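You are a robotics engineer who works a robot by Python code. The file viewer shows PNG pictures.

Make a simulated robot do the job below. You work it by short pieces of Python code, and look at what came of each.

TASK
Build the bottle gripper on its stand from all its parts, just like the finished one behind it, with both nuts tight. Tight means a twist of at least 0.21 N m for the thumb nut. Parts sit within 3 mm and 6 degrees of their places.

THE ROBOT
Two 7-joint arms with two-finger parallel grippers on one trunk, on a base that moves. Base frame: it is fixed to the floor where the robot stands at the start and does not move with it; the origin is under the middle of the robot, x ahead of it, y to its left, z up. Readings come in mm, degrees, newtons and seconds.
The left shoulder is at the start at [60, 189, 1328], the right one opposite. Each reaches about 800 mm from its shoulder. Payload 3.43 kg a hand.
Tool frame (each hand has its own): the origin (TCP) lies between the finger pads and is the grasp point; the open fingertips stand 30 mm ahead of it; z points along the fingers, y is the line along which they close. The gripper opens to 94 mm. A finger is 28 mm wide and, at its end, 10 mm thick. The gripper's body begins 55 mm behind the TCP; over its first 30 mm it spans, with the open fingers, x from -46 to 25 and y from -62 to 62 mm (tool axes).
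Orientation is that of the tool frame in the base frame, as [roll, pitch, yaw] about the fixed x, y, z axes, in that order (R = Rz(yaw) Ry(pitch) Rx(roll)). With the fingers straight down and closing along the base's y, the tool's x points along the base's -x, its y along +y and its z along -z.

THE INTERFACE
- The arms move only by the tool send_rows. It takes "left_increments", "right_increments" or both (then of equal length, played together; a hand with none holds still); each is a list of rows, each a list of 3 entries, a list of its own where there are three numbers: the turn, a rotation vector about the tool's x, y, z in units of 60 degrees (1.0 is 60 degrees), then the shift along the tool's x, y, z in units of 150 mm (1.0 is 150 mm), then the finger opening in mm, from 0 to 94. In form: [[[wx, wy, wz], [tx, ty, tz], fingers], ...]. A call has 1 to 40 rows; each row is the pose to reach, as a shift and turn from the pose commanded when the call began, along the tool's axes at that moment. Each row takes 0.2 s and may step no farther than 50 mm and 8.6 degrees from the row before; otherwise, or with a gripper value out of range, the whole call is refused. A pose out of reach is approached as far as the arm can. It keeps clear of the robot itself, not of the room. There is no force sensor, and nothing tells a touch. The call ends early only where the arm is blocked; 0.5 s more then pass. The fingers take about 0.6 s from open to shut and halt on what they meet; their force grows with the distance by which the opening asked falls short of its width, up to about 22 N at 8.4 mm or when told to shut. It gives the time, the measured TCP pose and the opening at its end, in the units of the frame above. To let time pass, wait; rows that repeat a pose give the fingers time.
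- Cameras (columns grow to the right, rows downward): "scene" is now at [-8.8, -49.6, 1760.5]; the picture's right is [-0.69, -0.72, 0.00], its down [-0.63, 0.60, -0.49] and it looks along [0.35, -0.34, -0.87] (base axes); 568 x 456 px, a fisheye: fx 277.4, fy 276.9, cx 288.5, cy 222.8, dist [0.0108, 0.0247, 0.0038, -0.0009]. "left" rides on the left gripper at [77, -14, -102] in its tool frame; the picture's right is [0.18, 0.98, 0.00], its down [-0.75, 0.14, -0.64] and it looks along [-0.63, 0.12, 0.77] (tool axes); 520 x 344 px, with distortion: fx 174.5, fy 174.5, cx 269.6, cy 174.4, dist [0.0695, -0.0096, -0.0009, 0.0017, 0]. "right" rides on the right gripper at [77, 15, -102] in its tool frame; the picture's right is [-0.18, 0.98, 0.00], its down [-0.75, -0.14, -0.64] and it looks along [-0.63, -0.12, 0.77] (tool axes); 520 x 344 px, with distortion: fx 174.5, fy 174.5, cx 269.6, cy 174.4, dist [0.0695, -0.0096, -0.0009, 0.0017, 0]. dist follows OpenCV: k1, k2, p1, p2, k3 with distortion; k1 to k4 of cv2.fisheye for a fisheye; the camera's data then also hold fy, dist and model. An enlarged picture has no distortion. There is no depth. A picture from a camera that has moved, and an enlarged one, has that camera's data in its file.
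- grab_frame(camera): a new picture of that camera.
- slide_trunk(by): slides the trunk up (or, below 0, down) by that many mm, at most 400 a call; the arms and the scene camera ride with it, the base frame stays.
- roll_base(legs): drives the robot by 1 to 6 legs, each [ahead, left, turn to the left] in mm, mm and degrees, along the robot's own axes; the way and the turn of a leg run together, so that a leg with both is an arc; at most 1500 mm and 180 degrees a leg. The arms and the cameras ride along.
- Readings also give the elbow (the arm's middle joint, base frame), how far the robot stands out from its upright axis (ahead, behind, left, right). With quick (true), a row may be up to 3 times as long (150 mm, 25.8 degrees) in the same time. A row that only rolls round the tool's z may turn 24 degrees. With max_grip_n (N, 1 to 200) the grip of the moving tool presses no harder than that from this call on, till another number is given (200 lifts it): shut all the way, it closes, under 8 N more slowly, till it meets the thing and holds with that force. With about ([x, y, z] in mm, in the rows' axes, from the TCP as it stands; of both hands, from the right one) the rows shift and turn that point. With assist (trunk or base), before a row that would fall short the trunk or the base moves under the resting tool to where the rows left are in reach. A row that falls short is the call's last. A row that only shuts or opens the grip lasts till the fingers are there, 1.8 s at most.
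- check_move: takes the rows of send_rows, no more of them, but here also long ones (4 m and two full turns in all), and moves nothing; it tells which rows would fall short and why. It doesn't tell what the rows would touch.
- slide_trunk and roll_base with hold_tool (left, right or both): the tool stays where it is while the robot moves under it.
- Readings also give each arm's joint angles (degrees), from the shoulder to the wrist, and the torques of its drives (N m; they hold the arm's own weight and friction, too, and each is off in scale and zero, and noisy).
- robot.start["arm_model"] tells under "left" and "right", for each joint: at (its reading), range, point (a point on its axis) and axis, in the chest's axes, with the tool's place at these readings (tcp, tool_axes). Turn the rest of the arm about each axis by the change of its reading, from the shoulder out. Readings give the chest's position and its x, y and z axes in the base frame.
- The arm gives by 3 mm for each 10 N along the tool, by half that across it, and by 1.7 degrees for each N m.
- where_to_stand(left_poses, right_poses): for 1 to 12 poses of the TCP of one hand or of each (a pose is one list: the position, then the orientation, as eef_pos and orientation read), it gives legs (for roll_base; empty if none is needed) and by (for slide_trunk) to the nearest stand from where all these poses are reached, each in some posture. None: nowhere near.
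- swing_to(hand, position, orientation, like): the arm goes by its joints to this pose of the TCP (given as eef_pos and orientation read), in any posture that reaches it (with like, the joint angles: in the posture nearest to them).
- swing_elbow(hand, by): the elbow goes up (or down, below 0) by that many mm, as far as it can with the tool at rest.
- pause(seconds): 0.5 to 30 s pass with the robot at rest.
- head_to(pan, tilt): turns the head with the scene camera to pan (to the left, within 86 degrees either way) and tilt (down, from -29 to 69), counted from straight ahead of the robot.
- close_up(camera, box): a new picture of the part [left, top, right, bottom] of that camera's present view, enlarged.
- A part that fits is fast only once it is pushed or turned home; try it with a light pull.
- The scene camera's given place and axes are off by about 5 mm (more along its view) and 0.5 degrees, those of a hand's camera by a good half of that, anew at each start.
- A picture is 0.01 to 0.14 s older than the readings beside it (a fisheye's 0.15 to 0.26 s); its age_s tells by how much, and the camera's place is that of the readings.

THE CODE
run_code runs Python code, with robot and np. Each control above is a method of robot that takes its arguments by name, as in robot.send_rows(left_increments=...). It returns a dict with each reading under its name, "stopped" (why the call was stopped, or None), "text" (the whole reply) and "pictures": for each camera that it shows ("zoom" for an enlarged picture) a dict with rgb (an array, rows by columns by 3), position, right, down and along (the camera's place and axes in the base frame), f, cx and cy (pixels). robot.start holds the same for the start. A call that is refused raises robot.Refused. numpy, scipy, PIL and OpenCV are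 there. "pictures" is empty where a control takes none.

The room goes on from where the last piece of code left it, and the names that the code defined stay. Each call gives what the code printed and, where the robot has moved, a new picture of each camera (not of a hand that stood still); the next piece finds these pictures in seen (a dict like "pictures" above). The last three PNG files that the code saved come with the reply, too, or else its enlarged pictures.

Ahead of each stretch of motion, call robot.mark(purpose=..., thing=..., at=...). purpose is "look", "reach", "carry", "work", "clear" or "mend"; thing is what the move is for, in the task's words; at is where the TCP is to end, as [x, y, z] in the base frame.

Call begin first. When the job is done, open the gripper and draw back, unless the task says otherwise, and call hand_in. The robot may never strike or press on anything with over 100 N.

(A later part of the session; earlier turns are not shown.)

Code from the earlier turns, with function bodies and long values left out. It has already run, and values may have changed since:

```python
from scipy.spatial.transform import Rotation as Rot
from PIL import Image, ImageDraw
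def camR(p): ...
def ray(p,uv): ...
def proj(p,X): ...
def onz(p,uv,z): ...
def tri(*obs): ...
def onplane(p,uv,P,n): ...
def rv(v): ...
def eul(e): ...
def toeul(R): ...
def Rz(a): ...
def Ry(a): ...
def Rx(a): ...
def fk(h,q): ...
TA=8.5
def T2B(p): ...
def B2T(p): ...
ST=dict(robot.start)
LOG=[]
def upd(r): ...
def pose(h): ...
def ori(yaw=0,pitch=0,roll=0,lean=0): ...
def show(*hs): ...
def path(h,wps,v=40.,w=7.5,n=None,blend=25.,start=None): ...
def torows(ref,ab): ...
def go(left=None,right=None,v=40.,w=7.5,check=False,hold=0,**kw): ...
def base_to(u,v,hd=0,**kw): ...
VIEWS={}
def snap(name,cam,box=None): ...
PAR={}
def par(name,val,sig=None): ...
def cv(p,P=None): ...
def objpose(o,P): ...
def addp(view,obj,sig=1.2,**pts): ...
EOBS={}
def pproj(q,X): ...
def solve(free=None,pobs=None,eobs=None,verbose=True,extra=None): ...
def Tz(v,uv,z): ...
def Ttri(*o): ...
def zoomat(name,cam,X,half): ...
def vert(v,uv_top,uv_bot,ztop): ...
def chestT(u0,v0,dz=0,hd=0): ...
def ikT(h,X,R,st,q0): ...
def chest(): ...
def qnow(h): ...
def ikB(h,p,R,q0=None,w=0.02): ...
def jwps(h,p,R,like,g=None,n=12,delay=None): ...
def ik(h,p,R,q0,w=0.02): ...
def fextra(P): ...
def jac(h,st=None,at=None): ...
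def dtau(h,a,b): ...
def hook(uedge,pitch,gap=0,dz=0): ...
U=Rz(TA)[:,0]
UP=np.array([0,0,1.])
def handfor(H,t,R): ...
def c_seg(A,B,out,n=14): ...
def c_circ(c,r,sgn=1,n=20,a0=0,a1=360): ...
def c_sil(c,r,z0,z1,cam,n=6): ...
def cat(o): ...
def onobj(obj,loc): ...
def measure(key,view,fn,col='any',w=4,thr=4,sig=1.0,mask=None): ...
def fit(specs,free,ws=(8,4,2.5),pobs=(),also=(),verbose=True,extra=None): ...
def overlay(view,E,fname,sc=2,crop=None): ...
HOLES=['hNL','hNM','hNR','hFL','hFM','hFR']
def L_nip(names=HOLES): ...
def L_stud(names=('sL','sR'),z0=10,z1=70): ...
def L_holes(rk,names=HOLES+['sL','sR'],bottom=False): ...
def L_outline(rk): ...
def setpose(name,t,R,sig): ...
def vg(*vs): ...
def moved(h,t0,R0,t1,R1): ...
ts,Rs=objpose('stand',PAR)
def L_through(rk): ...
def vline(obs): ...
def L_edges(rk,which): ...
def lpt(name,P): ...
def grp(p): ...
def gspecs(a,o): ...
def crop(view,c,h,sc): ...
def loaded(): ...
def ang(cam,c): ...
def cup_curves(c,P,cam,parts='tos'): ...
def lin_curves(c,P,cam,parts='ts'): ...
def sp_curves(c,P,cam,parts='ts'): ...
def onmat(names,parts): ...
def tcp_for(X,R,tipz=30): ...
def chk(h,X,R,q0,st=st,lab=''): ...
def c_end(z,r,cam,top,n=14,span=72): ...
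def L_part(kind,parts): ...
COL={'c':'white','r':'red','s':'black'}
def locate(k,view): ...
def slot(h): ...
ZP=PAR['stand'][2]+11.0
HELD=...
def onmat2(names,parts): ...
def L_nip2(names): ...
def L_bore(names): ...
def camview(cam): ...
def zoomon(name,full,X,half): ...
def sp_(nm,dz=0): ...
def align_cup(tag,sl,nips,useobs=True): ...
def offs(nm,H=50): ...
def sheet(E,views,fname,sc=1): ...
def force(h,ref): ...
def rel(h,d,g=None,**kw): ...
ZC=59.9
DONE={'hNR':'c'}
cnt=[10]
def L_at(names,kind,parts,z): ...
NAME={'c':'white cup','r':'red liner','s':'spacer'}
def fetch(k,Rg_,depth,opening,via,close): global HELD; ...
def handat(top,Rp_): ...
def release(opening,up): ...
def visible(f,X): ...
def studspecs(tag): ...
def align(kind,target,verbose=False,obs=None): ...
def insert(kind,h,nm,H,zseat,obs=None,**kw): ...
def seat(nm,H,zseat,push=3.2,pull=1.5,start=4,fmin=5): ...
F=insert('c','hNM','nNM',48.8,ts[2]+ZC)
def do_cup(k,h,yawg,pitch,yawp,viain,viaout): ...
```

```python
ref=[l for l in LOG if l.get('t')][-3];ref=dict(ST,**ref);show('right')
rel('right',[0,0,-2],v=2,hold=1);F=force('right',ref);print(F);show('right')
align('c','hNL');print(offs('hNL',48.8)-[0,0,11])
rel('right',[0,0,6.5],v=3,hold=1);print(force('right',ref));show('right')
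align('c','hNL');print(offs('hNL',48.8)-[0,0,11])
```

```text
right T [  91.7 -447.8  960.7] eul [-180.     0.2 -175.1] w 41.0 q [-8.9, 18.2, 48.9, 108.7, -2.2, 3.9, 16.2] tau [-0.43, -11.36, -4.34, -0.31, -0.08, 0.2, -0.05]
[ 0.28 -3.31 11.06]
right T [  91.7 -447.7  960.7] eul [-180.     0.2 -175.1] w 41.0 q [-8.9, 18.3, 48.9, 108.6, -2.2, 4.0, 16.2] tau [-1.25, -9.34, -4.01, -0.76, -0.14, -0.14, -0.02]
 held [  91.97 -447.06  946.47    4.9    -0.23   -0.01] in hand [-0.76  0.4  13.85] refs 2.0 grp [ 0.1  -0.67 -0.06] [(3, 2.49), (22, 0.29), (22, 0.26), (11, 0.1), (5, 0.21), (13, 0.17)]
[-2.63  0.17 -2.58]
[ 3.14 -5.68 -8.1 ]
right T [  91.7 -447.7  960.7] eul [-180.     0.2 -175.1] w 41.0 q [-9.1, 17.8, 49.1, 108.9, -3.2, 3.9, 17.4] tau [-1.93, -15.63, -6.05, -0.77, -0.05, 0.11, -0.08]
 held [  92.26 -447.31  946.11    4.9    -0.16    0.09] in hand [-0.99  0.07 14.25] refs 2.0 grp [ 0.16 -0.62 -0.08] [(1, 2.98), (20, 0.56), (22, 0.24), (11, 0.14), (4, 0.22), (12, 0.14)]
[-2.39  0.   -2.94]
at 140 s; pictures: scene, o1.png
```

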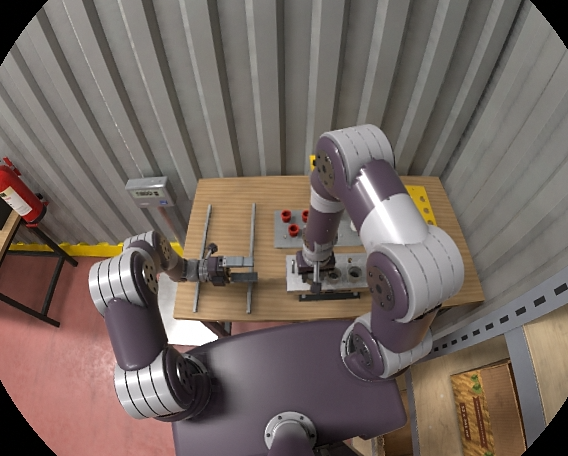

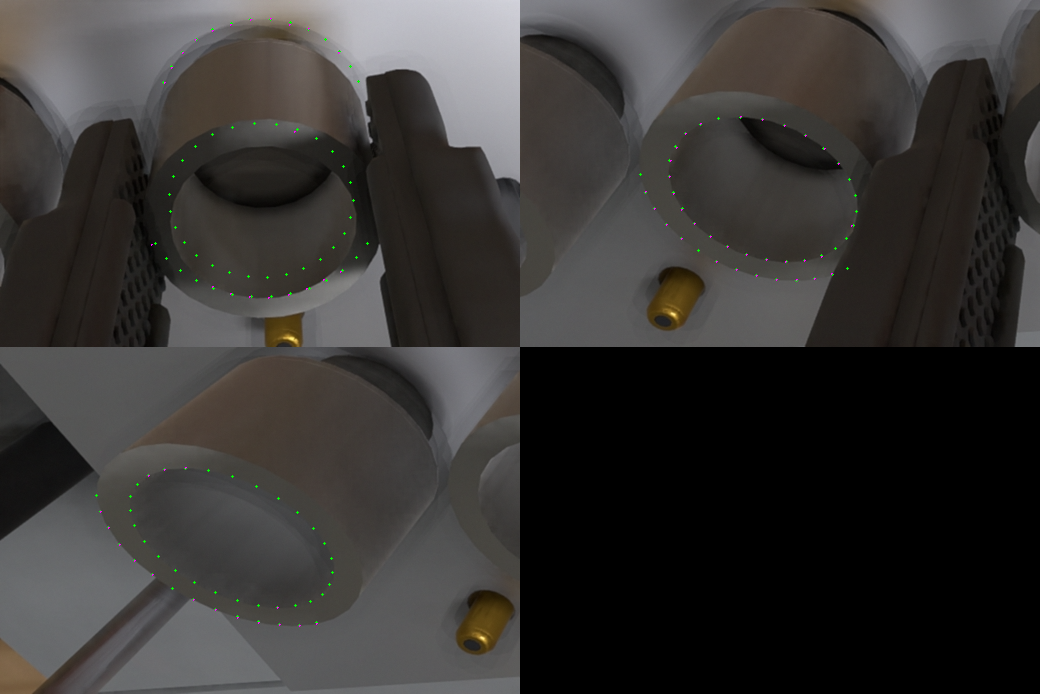

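```python
DONE['hNL']='c'
def camtcp(f):
    q=dict(f);d=PAR['cam_right'];R=pose('right')[1];return np.array(f['position'])-R@np.array([77,15,-102.])
def inliers(E):
    n=0
    for e in E:
        if len(e['idx']):
            q=cv(e['view']);r=((pproj(q,e['fn'](PAR,q)[0][e['idx']])-e['uv'])*e['n']).sum(1);n+=(abs(r)<0.8).sum()
    return n
def multistart(specs,name,offsets,ws=(10,4)):
    x0=PAR[name].copy();best=None
    for o in offsets:
        PAR[name]=x0.copy();PAR[name][:3]+=o
        try: n=inliers(fit(specs,[name],ws=ws,verbose=False))
        except Exception as ex: continue
        if best is None or n>best[0]: best=(n,PAR[name].copy())
    PAR[name]=best[1];return best[0]
def align(kind,target,verbose=False,obs=None):
    cnt[0]+=1;tag='al%d'%cnt[0]
    f=camview('right');p,R=pose('right');p=camtcp(f);setpose('held',p+R@HELD[0],R@HELD[1],[2.5,2.5,2,1e-3,.4,.4])
    t,_=objpose('held',PAR);vs=[tag+'_p'];zoomon(tag+'_p',f,t-{'c':12,'r':10,'s':22}[kind]*UP,56)
    if kind=='c': S_=[(tag+'_p',onobj('held',L_part('c','i')),'any','i',dict(thr=1.2)),(tag+'_p',onobj('held',L_part('c','tb')),'any','o',dict(thr=1.5))]
    if kind=='r': S_=[(tag+'_p',onobj('held',L_part('r','i')),'red','i',dict(thr=1.5)),(tag+'_p',onobj('held',L_part('r','te')),'red','o',dict(thr=1.5))]
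    if kind=='s': S_=[(tag+'_p',onobj('held',L_part('s','i')),'any','i',dict(thr=.6)),(tag+'_p',onobj('held',L_part('s','tse')),'black','o',dict(thr=1.0))]
    nin=multistart(S_,'held',[(0,0,0),(2,0,1),(-2,0,-1)])
    nref=0;R_=[]
    for h in HOLES:
        if h==target and kind=='c': continue
        if h not in DONE:
            X=sp_('n'+h[1:]);c0=cv(f)['position'];hid=False
            for k in DONE:
                for z in(ts[2]+ZC,ts[2]+ZC-15,ts[2]+ZC-30): hid|=np.linalg.norm((X+(c0-X)*(z-X[2])/(c0[2]-X[2])-sp_(k))[:2])<26
            if not hid and visible(f,X) and zoomon(tag+h,f,X-5*UP,44):
                R_+=[(tag+h,onobj('stand',L_nip2([h])),'brass','n',dict(thr=2)),(tag+h,onobj('stand',L_bore([h])),'brass','b',dict(thr=2))];vs.append(tag+h);nref+=1
        else:
            z=ZC if DONE[h]=='c' else ZL
            if visible(f,sp_(h,z)) and zoomon(tag+h,f,sp_(h,z-5),56):
                k=DONE[h];R_+=[(tag+h,onobj('stand',L_at([h],k,'i',z)),'any' if k=='c' else 'red','i',dict(thr=1.5)),(tag+h,onobj('stand',L_at([h],k,'t',z)),'any' if k=='c' else 'red','t',dict(thr=2.))];vs.append(tag+h);nref+=1
    st_=studspecs(tag);R_+=st_;nref+=0.5*len(st_);vs+=[s[0] for s in st_]
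    g=vg(vs[0])[0];nr=multistart(R_,g,[(0,0,0),(0,1.5,0),(0,-1.5,0)])
    PAR['held'][:3]+=Rz(-TA)@camR(f)@PAR[g][:3];S_+=R_
    if obs: S_+=obs(tag);vs.insert(1,tag+'_l')
    E=fit(S_,['held']+vg(*vs),ws=(6,3),verbose=verbose)
    res=[]
    for e in E:
        q=cv(e['view']);r=((pproj(q,e['fn'](PAR,q)[0][e['idx']])-e['uv'])*e['n']).sum(1);res.append((len(r),round(float(np.median(abs(r))),2)))
    t,Rh=objpose('held',PAR);d=camR(f)@PAR[g][:3]
    print(' held',PAR['held'],'in hand',R.T@(t-p-d),'refs',nref,'inl',nin,nr,'grp',PAR[g][:3],res)
    sheet(E,vs[:4],'o1.png')
    for k in [k for k in EOBS if k[0].startswith(tag)]: del EOBS[k]
    return nref>=2 and np.median([x[1] for x in res])<0.8 and nin>=(30 if kind!='s' else 18) and nr>=30
print(align('c','hNL'),offs('hNL',48.8)-[0,0,11])
def seat(nm,H,zseat,push=3.8,pull=2.0,start=4,fmin=3):
    t,R=objpose('held',PAR);o=B2T(t-H*R[:,2])-B2T(sp_(*nm) if isinstance(nm,tuple) else sp_(nm));ref=dict(ST);trav=t[2]-zseat;print(' offset',o,'travel',trav.round(1))
    d1=o[2]+start
    rel('right',[[-o[0],-o[1],-min(1.5,o[2]/3)],[-o[0],-o[1],-d1]],v=2.0);F=force('right',ref);print(' F started',F)
    if F[2]>5.5: return False
    rel('right',[0,0,-(trav-d1+push)],v=3.5,hold=1);F=force('right',ref);z1=ST['right_eef_pos'][2];print(' F home',F,'moved',round(ref['right_eef_pos'][2]-z1,1))
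    if not(fmin<F[2]<24) or ref['right_eef_pos'][2]-z1<trav-3: return False
    if pull:
        rel('right',[0,0,push+pull],v=3,hold=0);F=force('right',ref);print(' F pull',F,'rose',round(ST['right_eef_pos'][2]-z1,1))
    return F
```

```text
held [  94.74 -447.36  949.02    4.9    -0.21   -0.11] in hand [-2.67  0.29 11.34] refs 2.0 inl 50 64 grp [ 0.03 -0.7   0.09] [(26, 0.29), (26, 0.23), (27, 0.19), (11, 0.18), (18, 0.25), (12, 0.1)]
True [ 0.13 -0.22 -0.04]
at 140 s; pictures: o1.png
```

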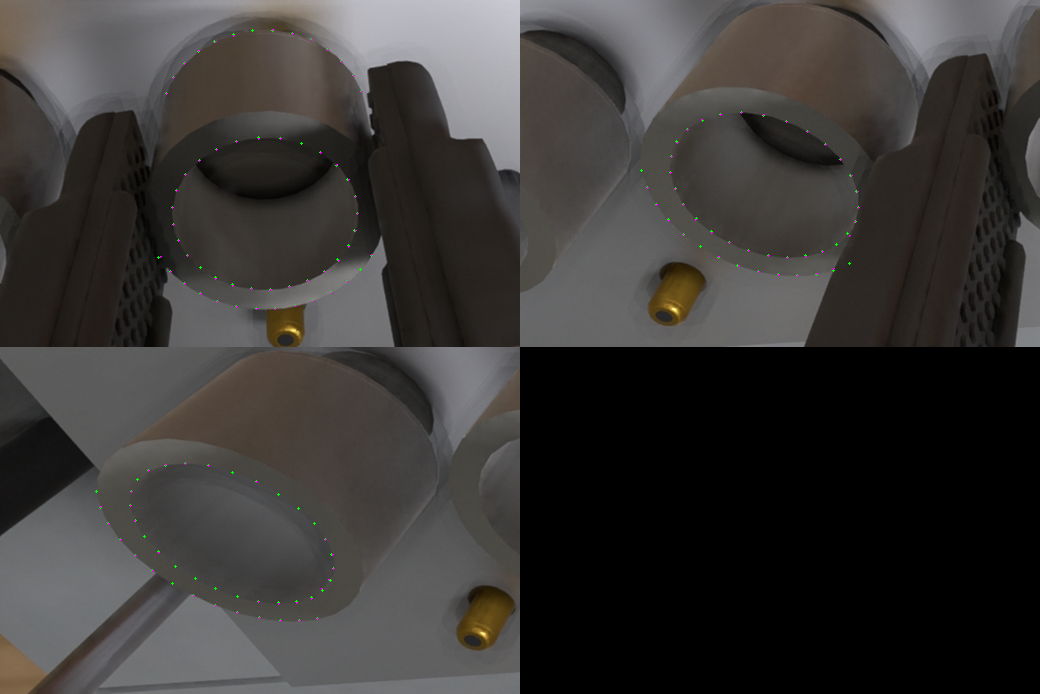

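```python
def fetch(k,Rg_,depth,opening,via,close):
    global HELD
    kind=k[0];pg=tcp_for(list(PAR[k][:2])+[PAR['d'+kind][0]-depth],Rg_)
    robot.mark(purpose='reach',thing=NAME[kind],at=pg.tolist())
    r=go(right=via+[(pg+(depth+28)*UP,Rg_,opening)],v=36)
    if r['stopped']: print('stopped');return False
    return grab(k,Rg_,depth,opening,close)
def grab(k,Rg_,depth,opening,close):
    global HELD
    kind=k[0];cnt[0]+=1;v='lo%d'%cnt[0];zoomat(v,'right',list(PAR[k][:2])+[PAR['d'+kind][0]-12],60);X,n,m=locate(k,v)
    if not(n>=22 and m<1 and np.linalg.norm(X[:2]-PAR[k][:2])<4): print('locate failed');return False
    ST['right_eef_pos']=camtcp(VIEWS[v]).tolist()
    pg=tcp_for(X-[0,0,depth],Rg_);H=Rg_.T@(T2B(X)-pg)
    go(right=[(pg+(depth+8)*UP,Rg_,opening),(pg,Rg_,opening-2)],v=14)
    go(right=[(None,None,close)],hold=1)
    HELD=(H,Rg_.T@Rz(TA));print(' gripped',ST['right_gripper_width'],H);return True
print(do_cup('c4','hFR',-26,8,-7,[(180,-455,1005),(300,-640,985)],[(325,-725,965),(240,-588,1000)]))
```

```text
c4 found [ 367.98 -798.67  875.48] n 51 med 0.16
 gripped 40.6 [-2.37  0.   13.17]
right T [ 154.1 -574.9  980.8] eul [179.9   7.8 173. ] w 40.6 q [17.7, 14.9, 49.8, 104.1, 2.8, 3.4, -3.4] tau [-0.28, -13.75, -6.12, -1.5, -0.14, -0.12, -0.03]
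 held [ 159.14 -574.71  967.31   19.01   -0.16    0.  ] in hand [-3.76  0.49 13.78] refs 4.5 inl 40 124 grp [0.03 0.14 0.92] [(27, 0.21), (26, 0.36), (18, 0.34), (11, 0.32), (28, 0.26), (14, 0.13), (10, 0.25), (12, 0.12), (10, 0.31), (12, 0.14), (20, 0.35)]
 re-centre [ 2.57 -0.91  4.21]
 held [ 156.02 -573.44  965.16   18.93   -0.21    0.07] in hand [-3.63  0.55 13.53] refs 4.5 inl 44 129 grp [0.46 0.68 0.52] [(25, 0.23), (27, 0.23), (21, 0.41), (10, 0.24), (28, 0.21), (14, 0.2), (10, 0.31), (12, 0.17), (9, 0.21), (12, 0.13), (22, 0.42)]
 offset [-0.52  0.44  2.06] travel 16.0
 F started [ 0.78 -0.39 -1.09]
 F home [-0.73  0.15 10.68] moved 16.3
 F pull [ 2.1  -2.71 -6.42] rose 0.4
[ 2.1  -2.71 -6.42]
at 156 s; pictures: scene, right, o1.png
```

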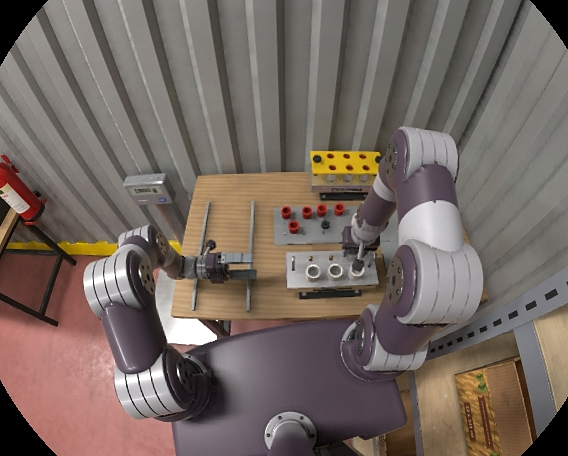

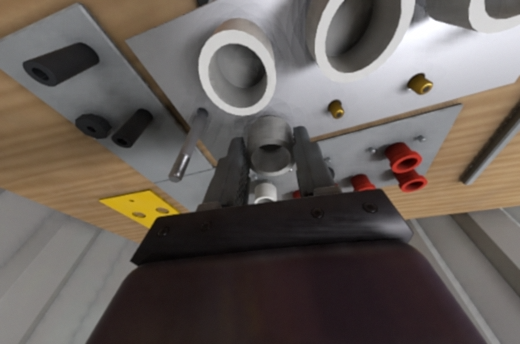

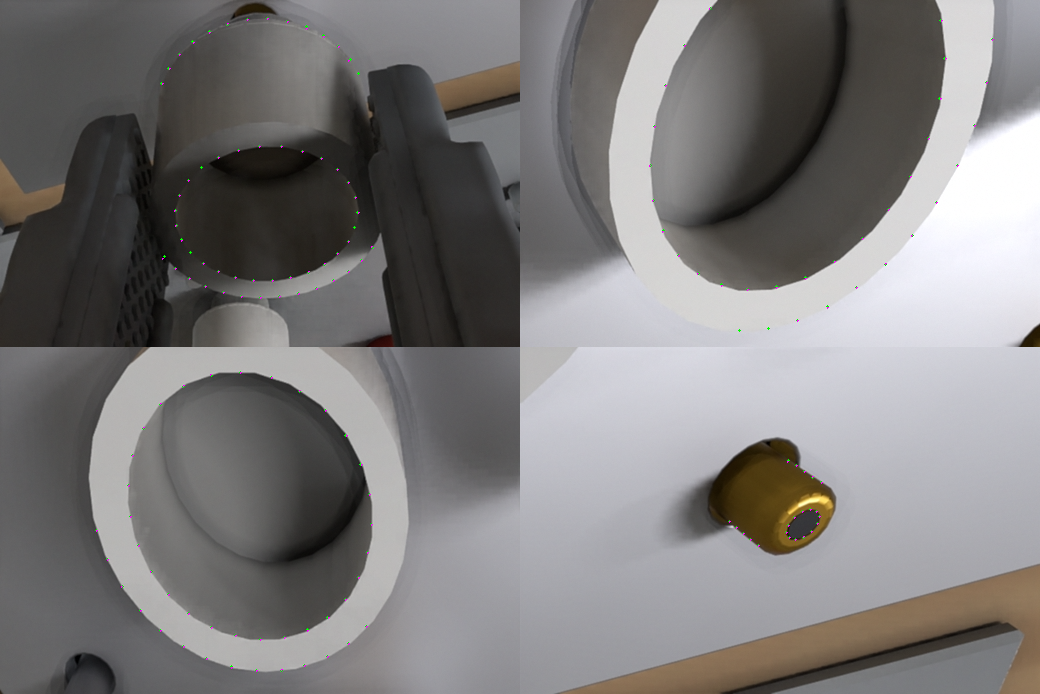

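```python
BIAS=np.array([-1.8,0.5,0.8])
def do_cup(k,h,yawg,pitch,yawp,viain,viaout):
    robot.mark(purpose='clear',thing='white cup',at=(pose('right')[0]+30*UP).tolist())
    w=release(50,27);Rg_=ori(yawg,pitch)
    if not fetch(k,Rg_,17,54,w+[(T2B(x),Rg_,54) for x in viain],30): return
    p,R=pose('right');sl=slot(h);Rp_=ori(yawp,pitch);ph=handat(np.array([sl[0],sl[1],ZP+14+48.8+5])+BIAS,Rp_)
    robot.mark(purpose='carry',thing='white cup',at=(ph-20*UP).tolist())
    go(right=[(p+32*UP,R,30)]+[(T2B(x),Rp_,30) for x in viaout]+[(ph+8*UP+22*U,Rp_,30),(ph,Rp_,30)],v=32,hold=1);show('right')
    F=insert('c',h,'n'+h[1:],48.8,ts[2]+ZC)
    if F is not False: DONE[h]='c'
    return F
print(do_cup('c3','hFM',-10,0,0,[(225,-600,995)],[(290,-640,965),(240,-520,995)]))
```

```text
c3 found [ 321.61 -713.16  876.59] n 49 med 0.15
 gripped 40.8 [ 0.  0. 13.]
right T [ 156.2 -510.5  982. ] eul [179.9   0.2 180. ] w 40.8 q [5.9, 13.3, 48.2, 99.7, 0.2, 18.5, 4.0] tau [-0.21, -13.59, -6.35, -2.07, -0.15, -0.01, -0.04]
 held [ 153.3  -509.63  967.62   10.     -0.23    0.14] in hand [ 1.65  0.55 13.2 ] refs 6.0 inl 49 211 grp [-0.14  0.77  0.67] [(28, 0.29), (28, 0.26), (24, 0.33), (12, 0.27), (28, 0.2), (14, 0.13), (28, 0.19), (14, 0.24), (8, 0.3), (12, 0.04), (24, 0.22), (12, 0.25), (24, 0.68), (24, 0.15)]
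 re-centre [-3.77  1.29  4.52]
 held [ 157.03 -510.91  966.76   10.     -0.24    0.11] in hand [ 1.6   0.73 13.24] refs 6.0 inl 43 202 grp [0.24 0.18 0.62] [(26, 0.3), (27, 0.29), (22, 0.31), (10, 0.39), (28, 0.27), (14, 0.25), (28, 0.26), (14, 0.24), (8, 0.38), (12, 0.12), (25, 0.24), (13, 0.14), (24, 0.7), (24, 0.19)]
 offset [-0.03 -0.01  3.66] travel 17.6
 F started [-0.11  0.82  0.62]
 F home [-0.92 -0.27  6.3 ] moved 18.3
 F pull [  1.11   0.45 -11.49] rose 0.0
[  1.11   0.45 -11.49]
at 171 s; pictures: scene, right, o1.png
```

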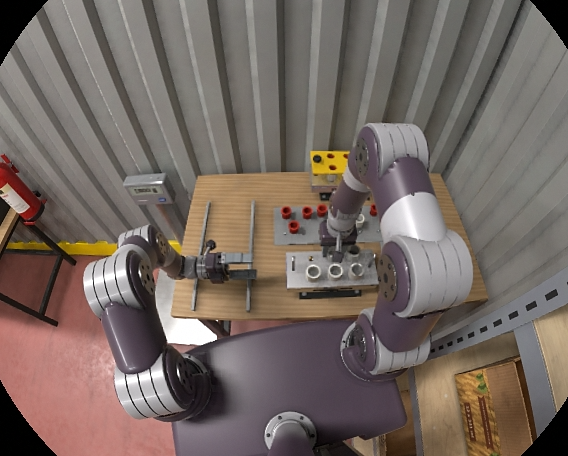

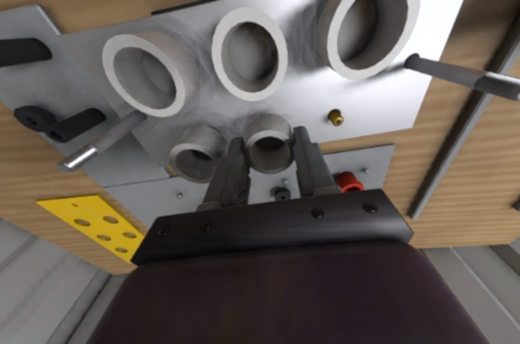

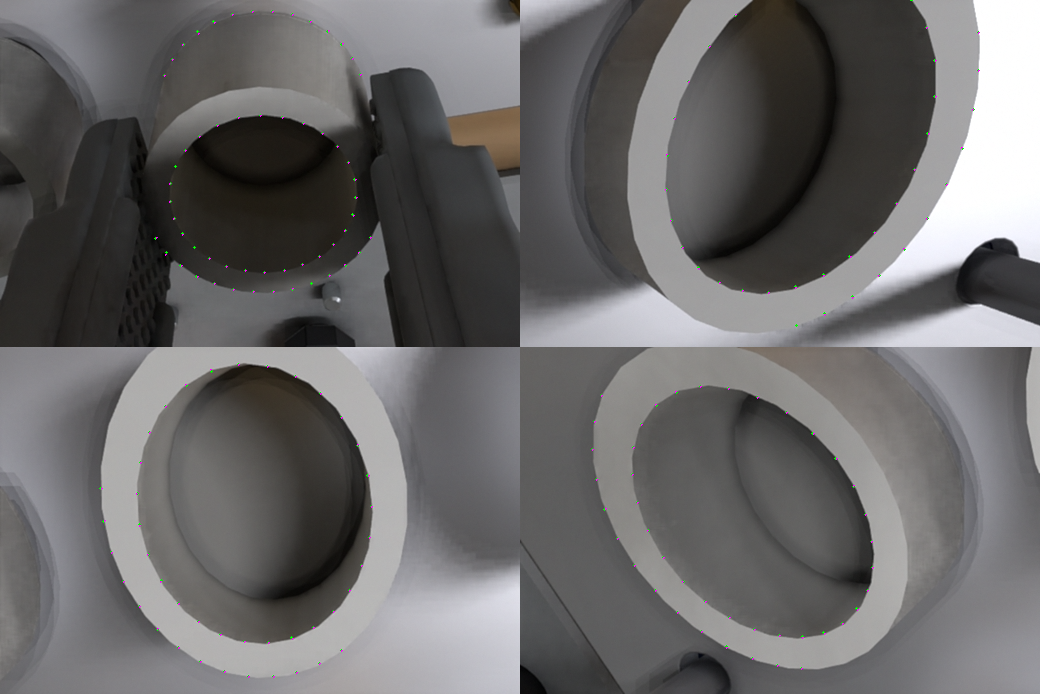

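```python
def heldspecs(kind,v):
    if kind=='c': return [(v,onobj('held',L_part('c','i')),'any','i',dict(thr=1.2)),(v,onobj('held',L_part('c','tb')),'any','o',dict(thr=1.5))]
    if kind=='r': return [(v,onobj('held',L_part('r','i')),'red','i',dict(thr=1.5)),(v,onobj('held',L_part('r','te')),'red','o',dict(thr=1.5))]
    if kind=='s': return [(v,onobj('held',L_part('s','i')),'any','i',dict(thr=.6)),(v,onobj('held',L_part('s','tse')),'black','o',dict(thr=1.0))]
def inhand(kind):
    global HELD
    cnt[0]+=1;v='ih%d'%cnt[0];f=camview('right');R=pose('right')[1];p=camtcp(f);setpose('held',p+R@HELD[0],R@HELD[1],[2.5,2.5,2,1e-3,.3,.3])
    zoomon(v,f,objpose('held',PAR)[0]-12*UP,56);n=multistart(heldspecs(kind,v),'held',[(0,0,0),(2,0,1),(-2,0,-1)],ws=(10,4,2.5))
    H=R.T@(objpose('held',PAR)[0]-p);print(' in hand',H,n)
    if n>=(30 if kind!='s' else 18): HELD=(H,HELD[1])
    for k in [k for k in EOBS if k[0]==v]: del EOBS[k]
    ST['right_eef_pos']=((p+np.array(ST['right_eef_pos']))/2).tolist()
_grab=grab
def grab(k,*a):
    ok=_grab(k,*a)
    if ok: inhand(k[0])
    return ok
BIAS=np.array([0,0,0.8]);seat.__defaults__=(3.8,1.2,4,3)
def insert(kind,h,nm,H,zseat,obs=None,tol=2.3,**kw):
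    for it in range(3):
        if not align(kind,h,obs=obs): print('align doubtful');return False
        t,R=objpose('held',PAR);o=B2T(t-H*R[:,2])-B2T(sp_(*nm) if isinstance(nm,tuple) else sp_(nm))
        if np.linalg.norm(o[:2])<tol and o[2]>1: break
        print(' re-centre',o);rel('right',[-o[0],-o[1],2.5-o[2]],v=2.5,hold=1)
    else: return False
    return seat(nm,H,zseat,**kw)
print(do_cup('c2','hFL',-5,0,5,[(225,-540,995)],[(295,-570,965),(240,-460,995)]))
```

```text
c2 found [ 325.23 -634.29  875.47] n 39 med 0.16
 gripped 41.1 [ 0.  0. 13.]
 in hand [ 0.52  0.67 12.93] 54
right T [ 159.4 -447.1  982.4] eul [-180.    -0.2 -175.2] w 41.1 q [-5.1, 15.9, 46.0, 97.1, 0.2, 21.0, 10.2] tau [-0.94, -14.37, -6.52, -2.13, -0.09, 0.08, -0.05]
 held [ 159.03 -446.48  969.47    9.8     0.1     0.01] in hand [ 0.45  0.61 12.84] refs 5.5 inl 47 213 grp [ 0.35 -0.07  2.06] [(27, 0.22), (27, 0.32), (28, 0.23), (13, 0.26), (28, 0.26), (14, 0.26), (28, 0.31), (14, 0.21), (24, 0.22), (13, 0.1), (28, 0.2), (13, 0.15), (24, 0.61)]
 offset [1.16 1.28 6.37] travel 20.3
 F started [-0.16  0.15  0.18]
 F home [-1.99 -1.8  12.84] moved 20.5
 F pull [-0.15  1.61 -5.09] rose 0.3
[-0.15  1.61 -5.09]
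at 185 s; pictures: scene, right, o1.png
```

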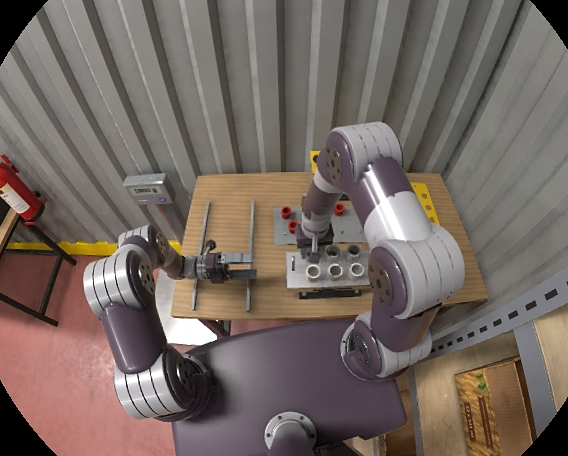

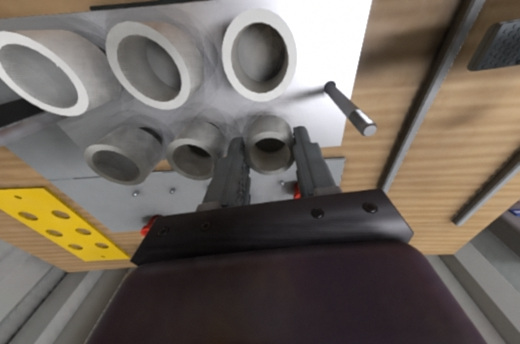

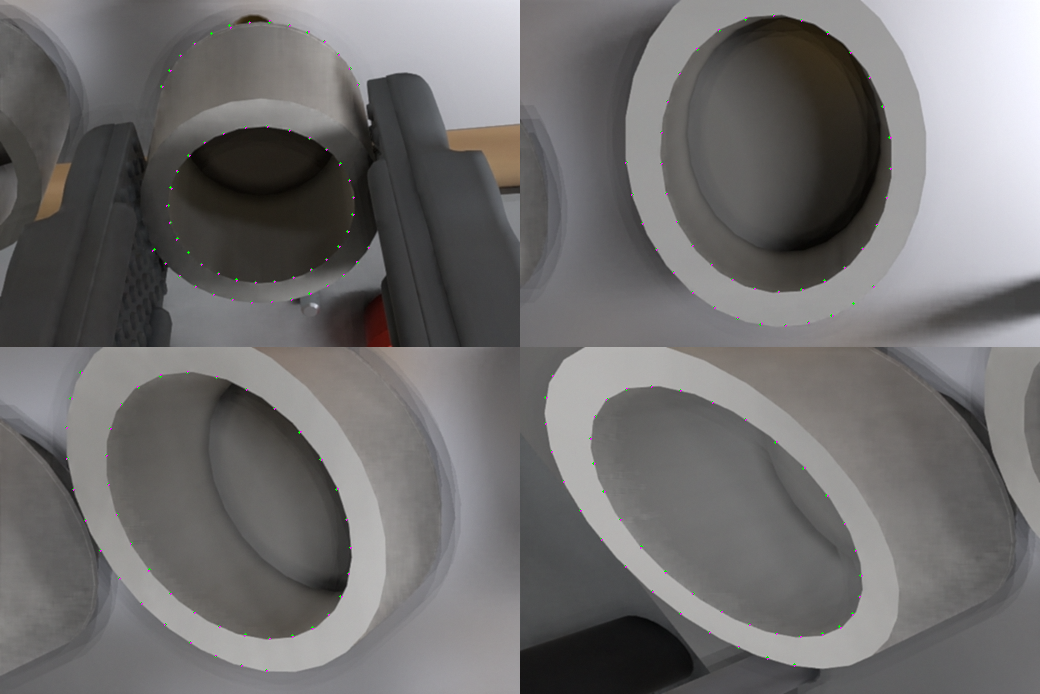

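```python
ZL=ZC+9.0;HL=37.3;PAR['dlin'][0]=36.2
def do_liner(k,h,yawg,pitch,yawp,viain,viaout,first=False):
    robot.mark(purpose='clear',thing='white cup' if first else 'red liner',at=(pose('right')[0]+25*UP).tolist())
    w=release(50 if first else 47,32 if first else 18);Rg_=ori(yawg,pitch)
    if not fetch(k,Rg_,6.5,50,w+[(T2B(x),Rg_ if pitch==0 and abs(yawg)<20 else None,50) for x in viain],26): return
    return place_liner(h,ori(yawp,pitch),viaout)
def place_liner(h,Rp_,viaout):
    p,R=pose('right');sl=slot(h);ph=handat(np.array([sl[0],sl[1],ts[2]+ZC+HL+5.5]),Rp_)
    robot.mark(purpose='carry',thing='red liner',at=(ph-34*UP).tolist())
    go(right=[(p+48*UP,R,26)]+[(T2B(x),Rp_,26) for x in viaout]+[(ph+7*UP+18*U,Rp_,26),(ph,Rp_,26)],v=32,hold=1);show('right')
    F=insert('r',h,(h,ZC),HL,ts[2]+ZL,tol=2.0,start=4.5)
    if F is not False: DONE[h]='r'
    return F
print(do_liner('r2','hNL',0,0,5,[(215,-440,990)],[(270,-440,1000),(220,-450,1032)],first=True))
```

```text
r2 found [ 310.83 -403.    865.51] n 50 med 0.21
 gripped 36.8 [ 0.   0.  23.5]
 in hand [-1.04  0.74 22.58] 33
right T [  95.6 -448.3 1015.1] eul [-180.    -0.2 -175. ] w 36.8 q [-8.4, 0.6, 48.4, 111.8, 0.3, 19.3, 13.2] tau [0.09, -9.66, -6.09, -2.31, 0.03, 0.16, -0.17]
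 held [  94.54 -448.04  992.08    5.      0.14    0.37] in hand [-0.79  0.73 22.33] refs 4.0 inl 37 144 grp [-0.02  0.42  2.58] [(14, 0.36), (26, 0.45), (27, 0.22), (13, 0.14), (21, 0.19), (10, 0.13), (28, 0.1), (14, 0.18), (24, 0.55), (24, 0.56)]
 offset [-0.36 -0.58  5.62] travel 33.9
 F started [-0.44  0.44  1.44]
 F home [ 2.4  -2.18  9.74] moved 34.0
 F pull [ 1.33 -0.62 -2.32] rose 0.5
[ 1.33 -0.62 -2.32]
at 198 s; pictures: scene, right, o1.png
```

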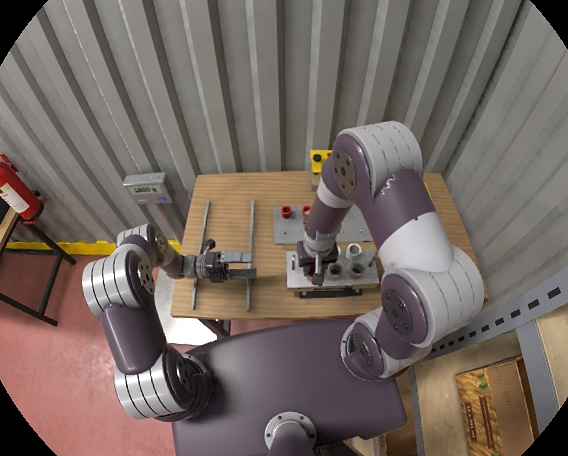

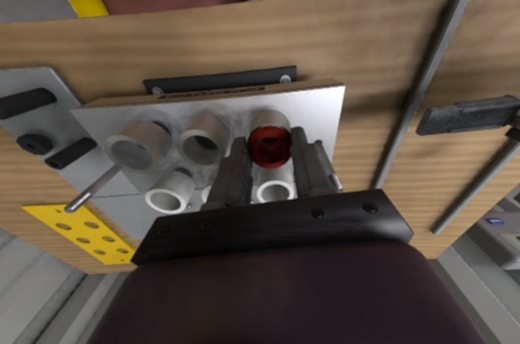

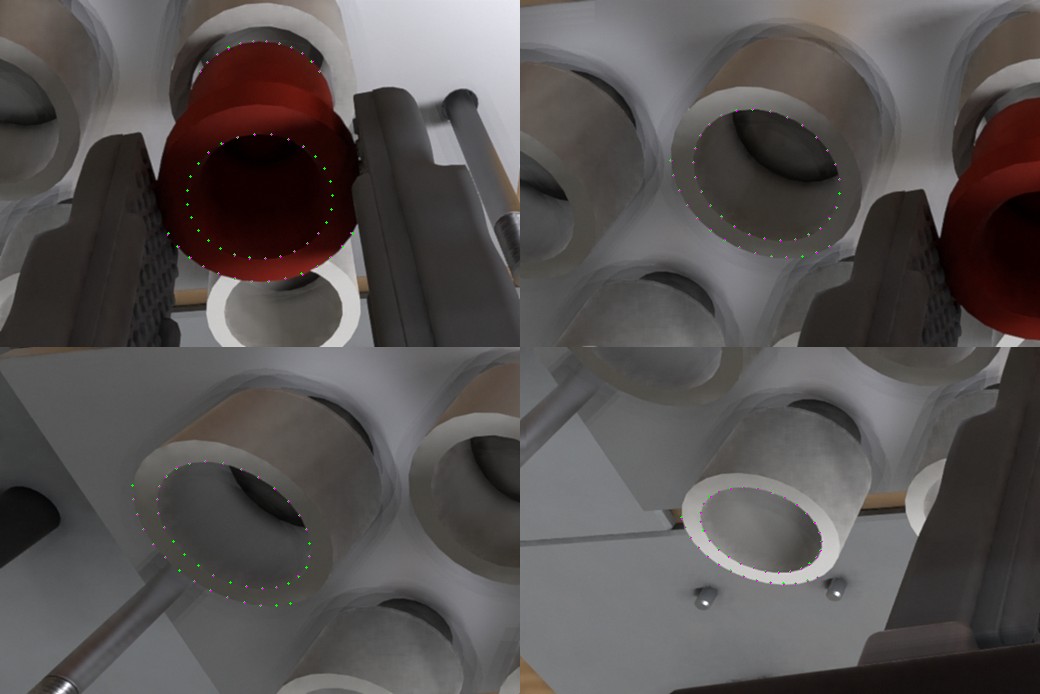

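```python
ref=dict(ST);zoomat('li1','left',[94,-447,950],35)
rel('right',[0,0,1.5],v=2,hold=1);print(force('right',ref));show('right')
zoomat('li2','left',[94,-447,950],35)
W_=Image.new('RGB',(1040,347));W_.paste(Image.fromarray(VIEWS['li1']['rgb']),(0,0));W_.paste(Image.fromarray(VIEWS['li2']['rgb']),(520,0));W_.save('o1.png')
```

```text
[-0.28  0.57  1.17]
right T [  94.1 -447.8  983.5] eul [ 179.9   -0.2 -175.1] w 36.8 q [-8.5, 5.4, 51.6, 109.1, 0.5, 13.9, 13.1] tau [-0.2, -11.43, -5.26, -1.43, 0.0, 0.21, -0.15]
at 199 s; pictures: scene, o1.png
```

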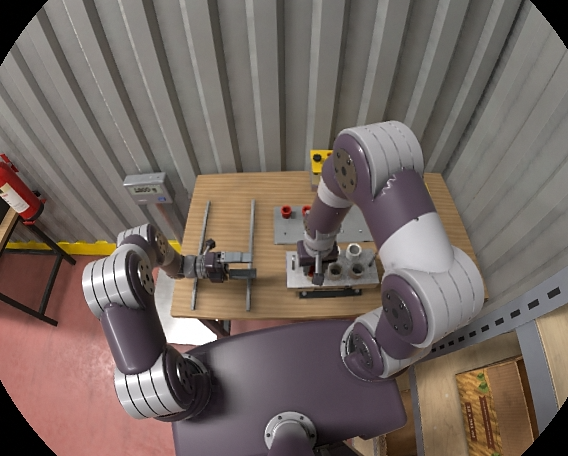

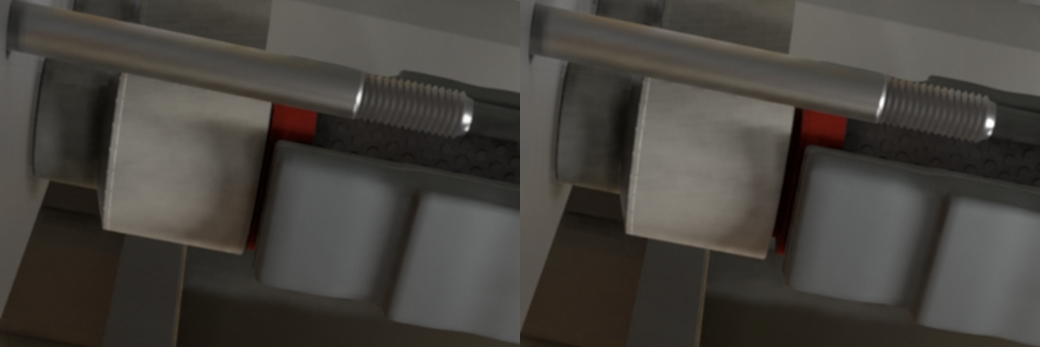

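```python
robot.mark(purpose='work',thing='red liner',at=(pose('right')[0]-2*UP).tolist())
ref=dict(ST)
rel('right',[0,0,-9],v=3,hold=2);print(force('right',ref));show('right');zoomat('li3','left',[94,-447,950],35)
rel('right',[0,0,9],v=3,hold=1);print(force('right',ref));show('right');zoomat('li4','left',[94,-447,950],35)
W_=Image.new('RGB',(1040,694));W_.paste(Image.fromarray(VIEWS['li3']['rgb']),(0,0));W_.paste(Image.fromarray(VIEWS['li4']['rgb']),(520,0))
W_.paste(Image.fromarray(VIEWS['B_r_model']['rgb']).crop((0,110,180,270)).resize((390,347),Image.BICUBIC),(0,347));W_.paste(Image.fromarray(VIEWS['T_r']['rgb']).crop((220,0,400,120)).resize((520,347),Image.BICUBIC),(520,347));W_.save('o1.png')
```

```text
[-2.32 -1.22 19.41]
right T [  94.3 -449.3  980.8] eul [-180.    -0.1 -175.1] w 36.8 q [-8.5, 6.2, 51.8, 108.5, 0.4, 13.6, 13.2] tau [-0.34, -5.07, -2.74, -0.58, 0.02, -0.37, -0.14]
[-0.81  0.18  0.5 ]
right T [  95.1 -447.9  982.1] eul [ 179.9   -0.2 -175.1] w 36.8 q [-8.5, 5.6, 51.4, 108.9, 0.4, 14.1, 13.2] tau [-0.1, -10.69, -5.8, -1.9, -0.03, 0.11, -0.1]
at 201 s; pictures: scene, o1.png
```

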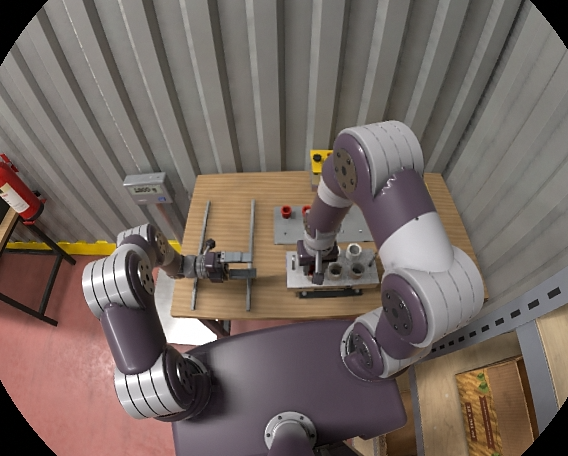

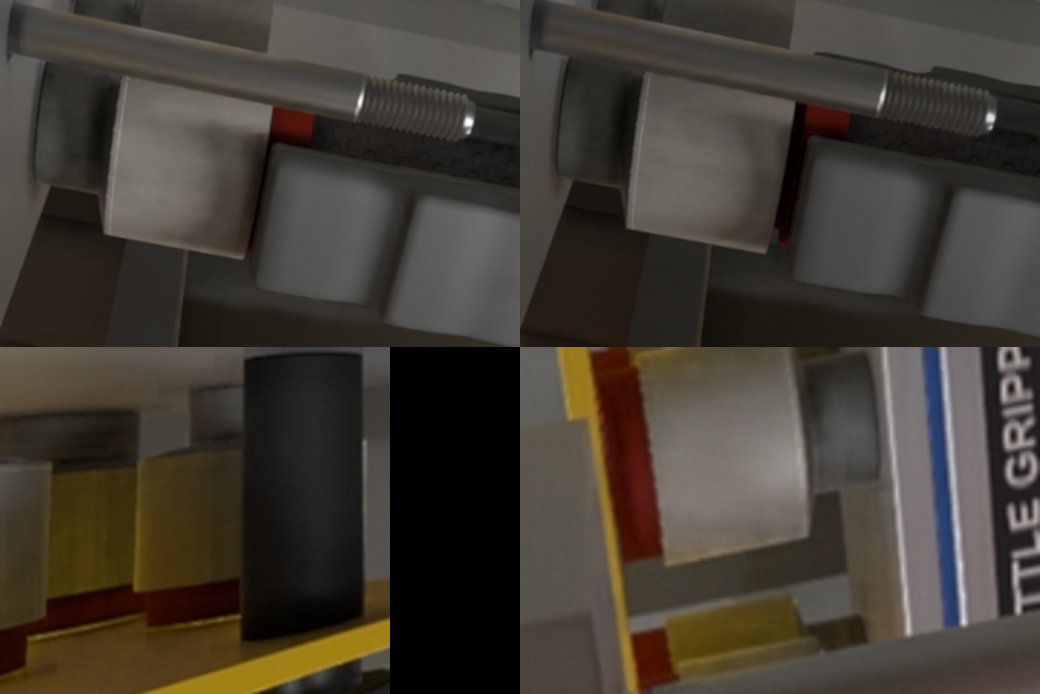

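```python
rel('right',[0,0,-3.5],v=3)
def place_liner(h,Rp_,viaout):
    p,R=pose('right');sl=slot(h);ph=handat(np.array([sl[0],sl[1],ts[2]+ZC+HL+5.5]),Rp_)
    robot.mark(purpose='carry',thing='red liner',at=(ph-34*UP).tolist())
    go(right=[(p+48*UP,R,26)]+[(T2B(x),Rp_,26) for x in viaout]+[(ph+7*UP+18*U,Rp_,26),(ph,Rp_,26)],v=32,hold=1);show('right')
    F=insert('r',h,(h,ZC),HL,ts[2]+ZL,tol=2.0,start=4.5,push=2.0,pull=0,fmin=-3)
    if F is not False: DONE[h]='r'
    return F
def do_liner(k,h,yawg,pitch,yawp,viain,viaout):
    robot.mark(purpose='clear',thing='red liner',at=(pose('right')[0]+25*UP).tolist())
    w=release(47,20);Rg_=ori(yawg,pitch);R0=pose('right')[1];Rm=R0@rv(0.45*Rot.from_matrix(R0.T@Rg_).as_rotvec())
    if not fetch(k,Rg_,6.5,50,w+[(T2B(x),Rm,50) for x in viain],26): return
    return place_liner(h,ori(yawp,pitch),viaout)
print(do_liner('r3','hNM',-42,0,-10,[(225,-452,1000)],[(300,-485,1005),(220,-508,1032)]))
```

```text
r3 found [ 371.76 -454.32  864.4 ] n 54 med 0.2
 gripped 36.9 [ 0.   0.  23.5]
 in hand [-0.3   0.65 24.09] 44
right T [  95.6 -510.2 1015.8] eul [179.9   0.  170.5] w 36.9 q [5.1, -1.3, 48.8, 114.5, 0.5, 17.8, 14.0] tau [0.0, -9.1, -5.76, -2.26, 0.04, 0.14, -0.15]
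 held [  94.65 -510.64  990.06   32.5    -0.46   -0.03] in hand [-0.89  0.5  24.49] refs 4.0 inl 37 108 grp [-0.72 -1.94  0.09] [(18, 0.6), (26, 0.4), (26, 1.36), (14, 0.97), (23, 0.31), (6, 0.25), (28, 0.45), (14, 0.2), (24, 0.58), (18, 0.41)]
 offset [ 0.66 -0.28  3.61] travel 31.9
 F started [-0.11 -0.61 -0.05]
 F home [ 0.09 -0.84  0.64] moved 32.4
[ 0.09 -0.84  0.64]
at 215 s; pictures: scene, right, o1.png
```

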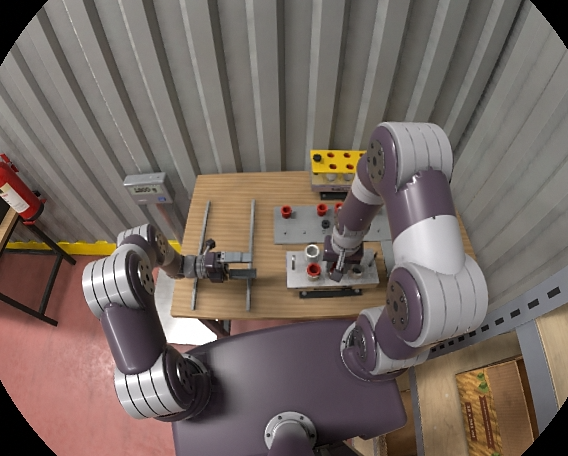

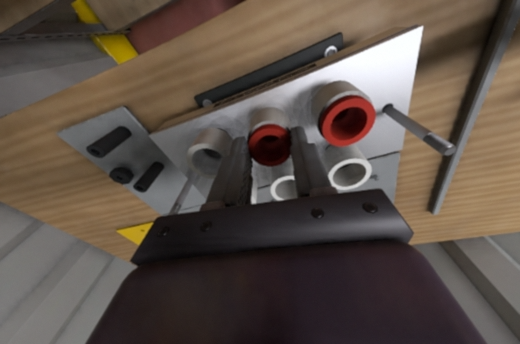

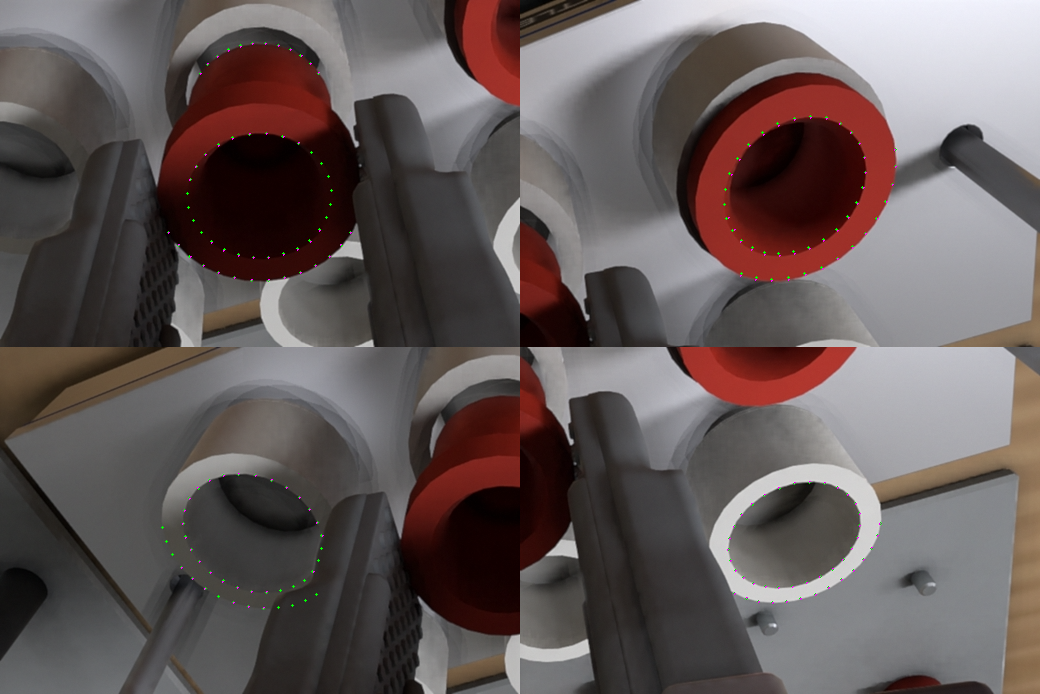

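```python
def refspecs(tag,f,kind,target):
    R_=[];vs=[];nref=0
    for h in HOLES:
        z=ZC if DONE[h]=='c' else ZL
        if h!=target and visible(f,sp_(h,z)) and zoomon(tag+h,f,sp_(h,z-14),60):
            if DONE[h]=='c': R_+=[(tag+h,onobj('stand',L_at([h],'c','i',z)),'any','i',dict(thr=1.5)),(tag+h,onobj('stand',L_at([h],'c','t',z)),'any','t',dict(thr=2.))]
            else: R_+=[(tag+h,onobj('stand',L_at([h],'r','i',z)),'red','i',dict(thr=1.5,sig=3)),(tag+h,onobj('stand',L_at([h],'c','sb',ZC)),'any','t',dict(thr=1.5,sig=1.3))]
            vs.append(tag+h);nref+=1
    st_=studspecs(tag);return R_+st_,vs+[s[0] for s in st_],nref+0.5*len(st_)
def align(kind,target,verbose=False,obs=None):
    cnt[0]+=1;tag='al%d'%cnt[0]
    f=camview('right');p,R=pose('right');p=camtcp(f);setpose('held',p+R@HELD[0],R@HELD[1],[2.5,2.5,2,1e-3,.4,.4])
    t,_=objpose('held',PAR);vs=[tag+'_p'];zoomon(tag+'_p',f,t-{'c':12,'r':10,'s':22}[kind]*UP,56)
    S_=heldspecs(kind,vs[0]);nin=multistart(S_,'held',[(0,0,0),(2,0,1),(-2,0,-1)])
    R_,v2,nref=refspecs(tag,f,kind,target);vs+=v2
    g=vg(vs[0])[0];nr=multistart(R_,g,[(0,0,0),(0,1.5,0),(0,-1.5,0)])
    PAR['held'][:3]+=Rz(-TA)@camR(f)@PAR[g][:3];S_+=R_
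    if obs: S_+=obs(tag);vs.insert(1,tag+'_l')
    E=fit(S_,['held']+vg(*vs),ws=(6,3),verbose=verbose)
    res=[]
    for e in E:
        q=cv(e['view']);r=((pproj(q,e['fn'](PAR,q)[0][e['idx']])-e['uv'])*e['n']).sum(1);res.append((len(r),round(float(np.median(abs(r))),2)))
    t,Rh=objpose('held',PAR);d=camR(f)@PAR[g][:3]
    print(' held',PAR['held'],'in hand',R.T@(t-p-d),'refs',nref,'inl',nin,nr,'grp',PAR[g][:3],res)
    sheet(E,vs[:4],'o1.png')
    for k in [k for k in EOBS if k[0].startswith(tag)]: del EOBS[k]
    return nref>=2 and np.median([x[1] for x in res])<1.1 and nin>=(28 if kind!='s' else 18) and nr>=30
print(do_liner('r5','hNR',-5,0,0,[(225,-530,1000)],[(300,-572,1005),(220,-570,1032)]))
```

```text
r5 found [ 382.57 -575.05  865.1 ] n 49 med 0.23
 gripped 36.7 [ 0.   0.  23.5]
 in hand [ 1.08  0.3  24.76] 35
right T [  94.2 -575.  1017.2] eul [-179.7   -0.  -179.8] w 36.7 q [19.1, -1.1, 48.5, 114.2, -0.6, 18.3, -8.6] tau [0.23, -9.07, -5.59, -1.82, -0.03, 0.0, -0.12]
 held [  93.54 -574.12  991.47    5.2     0.08   -0.29] in hand [ 1.09  0.64 24.77] refs 4.5 inl 36 143 grp [-0.7   0.35  0.34] [(16, 0.59), (26, 0.28), (27, 1.68), (30, 0.17), (26, 1.61), (30, 0.22), (28, 0.12), (14, 0.1), (21, 0.1), (9, 0.08), (22, 0.9)]
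 offset [-0.2  -1.1   5.01] travel 33.3
 F started [ 0.07 -0.77 -1.98]
 F home [ 1.21 -2.   -1.86] moved 33.5
[ 1.21 -2.   -1.86]
at 227 s; pictures: scene, right, o1.png
```

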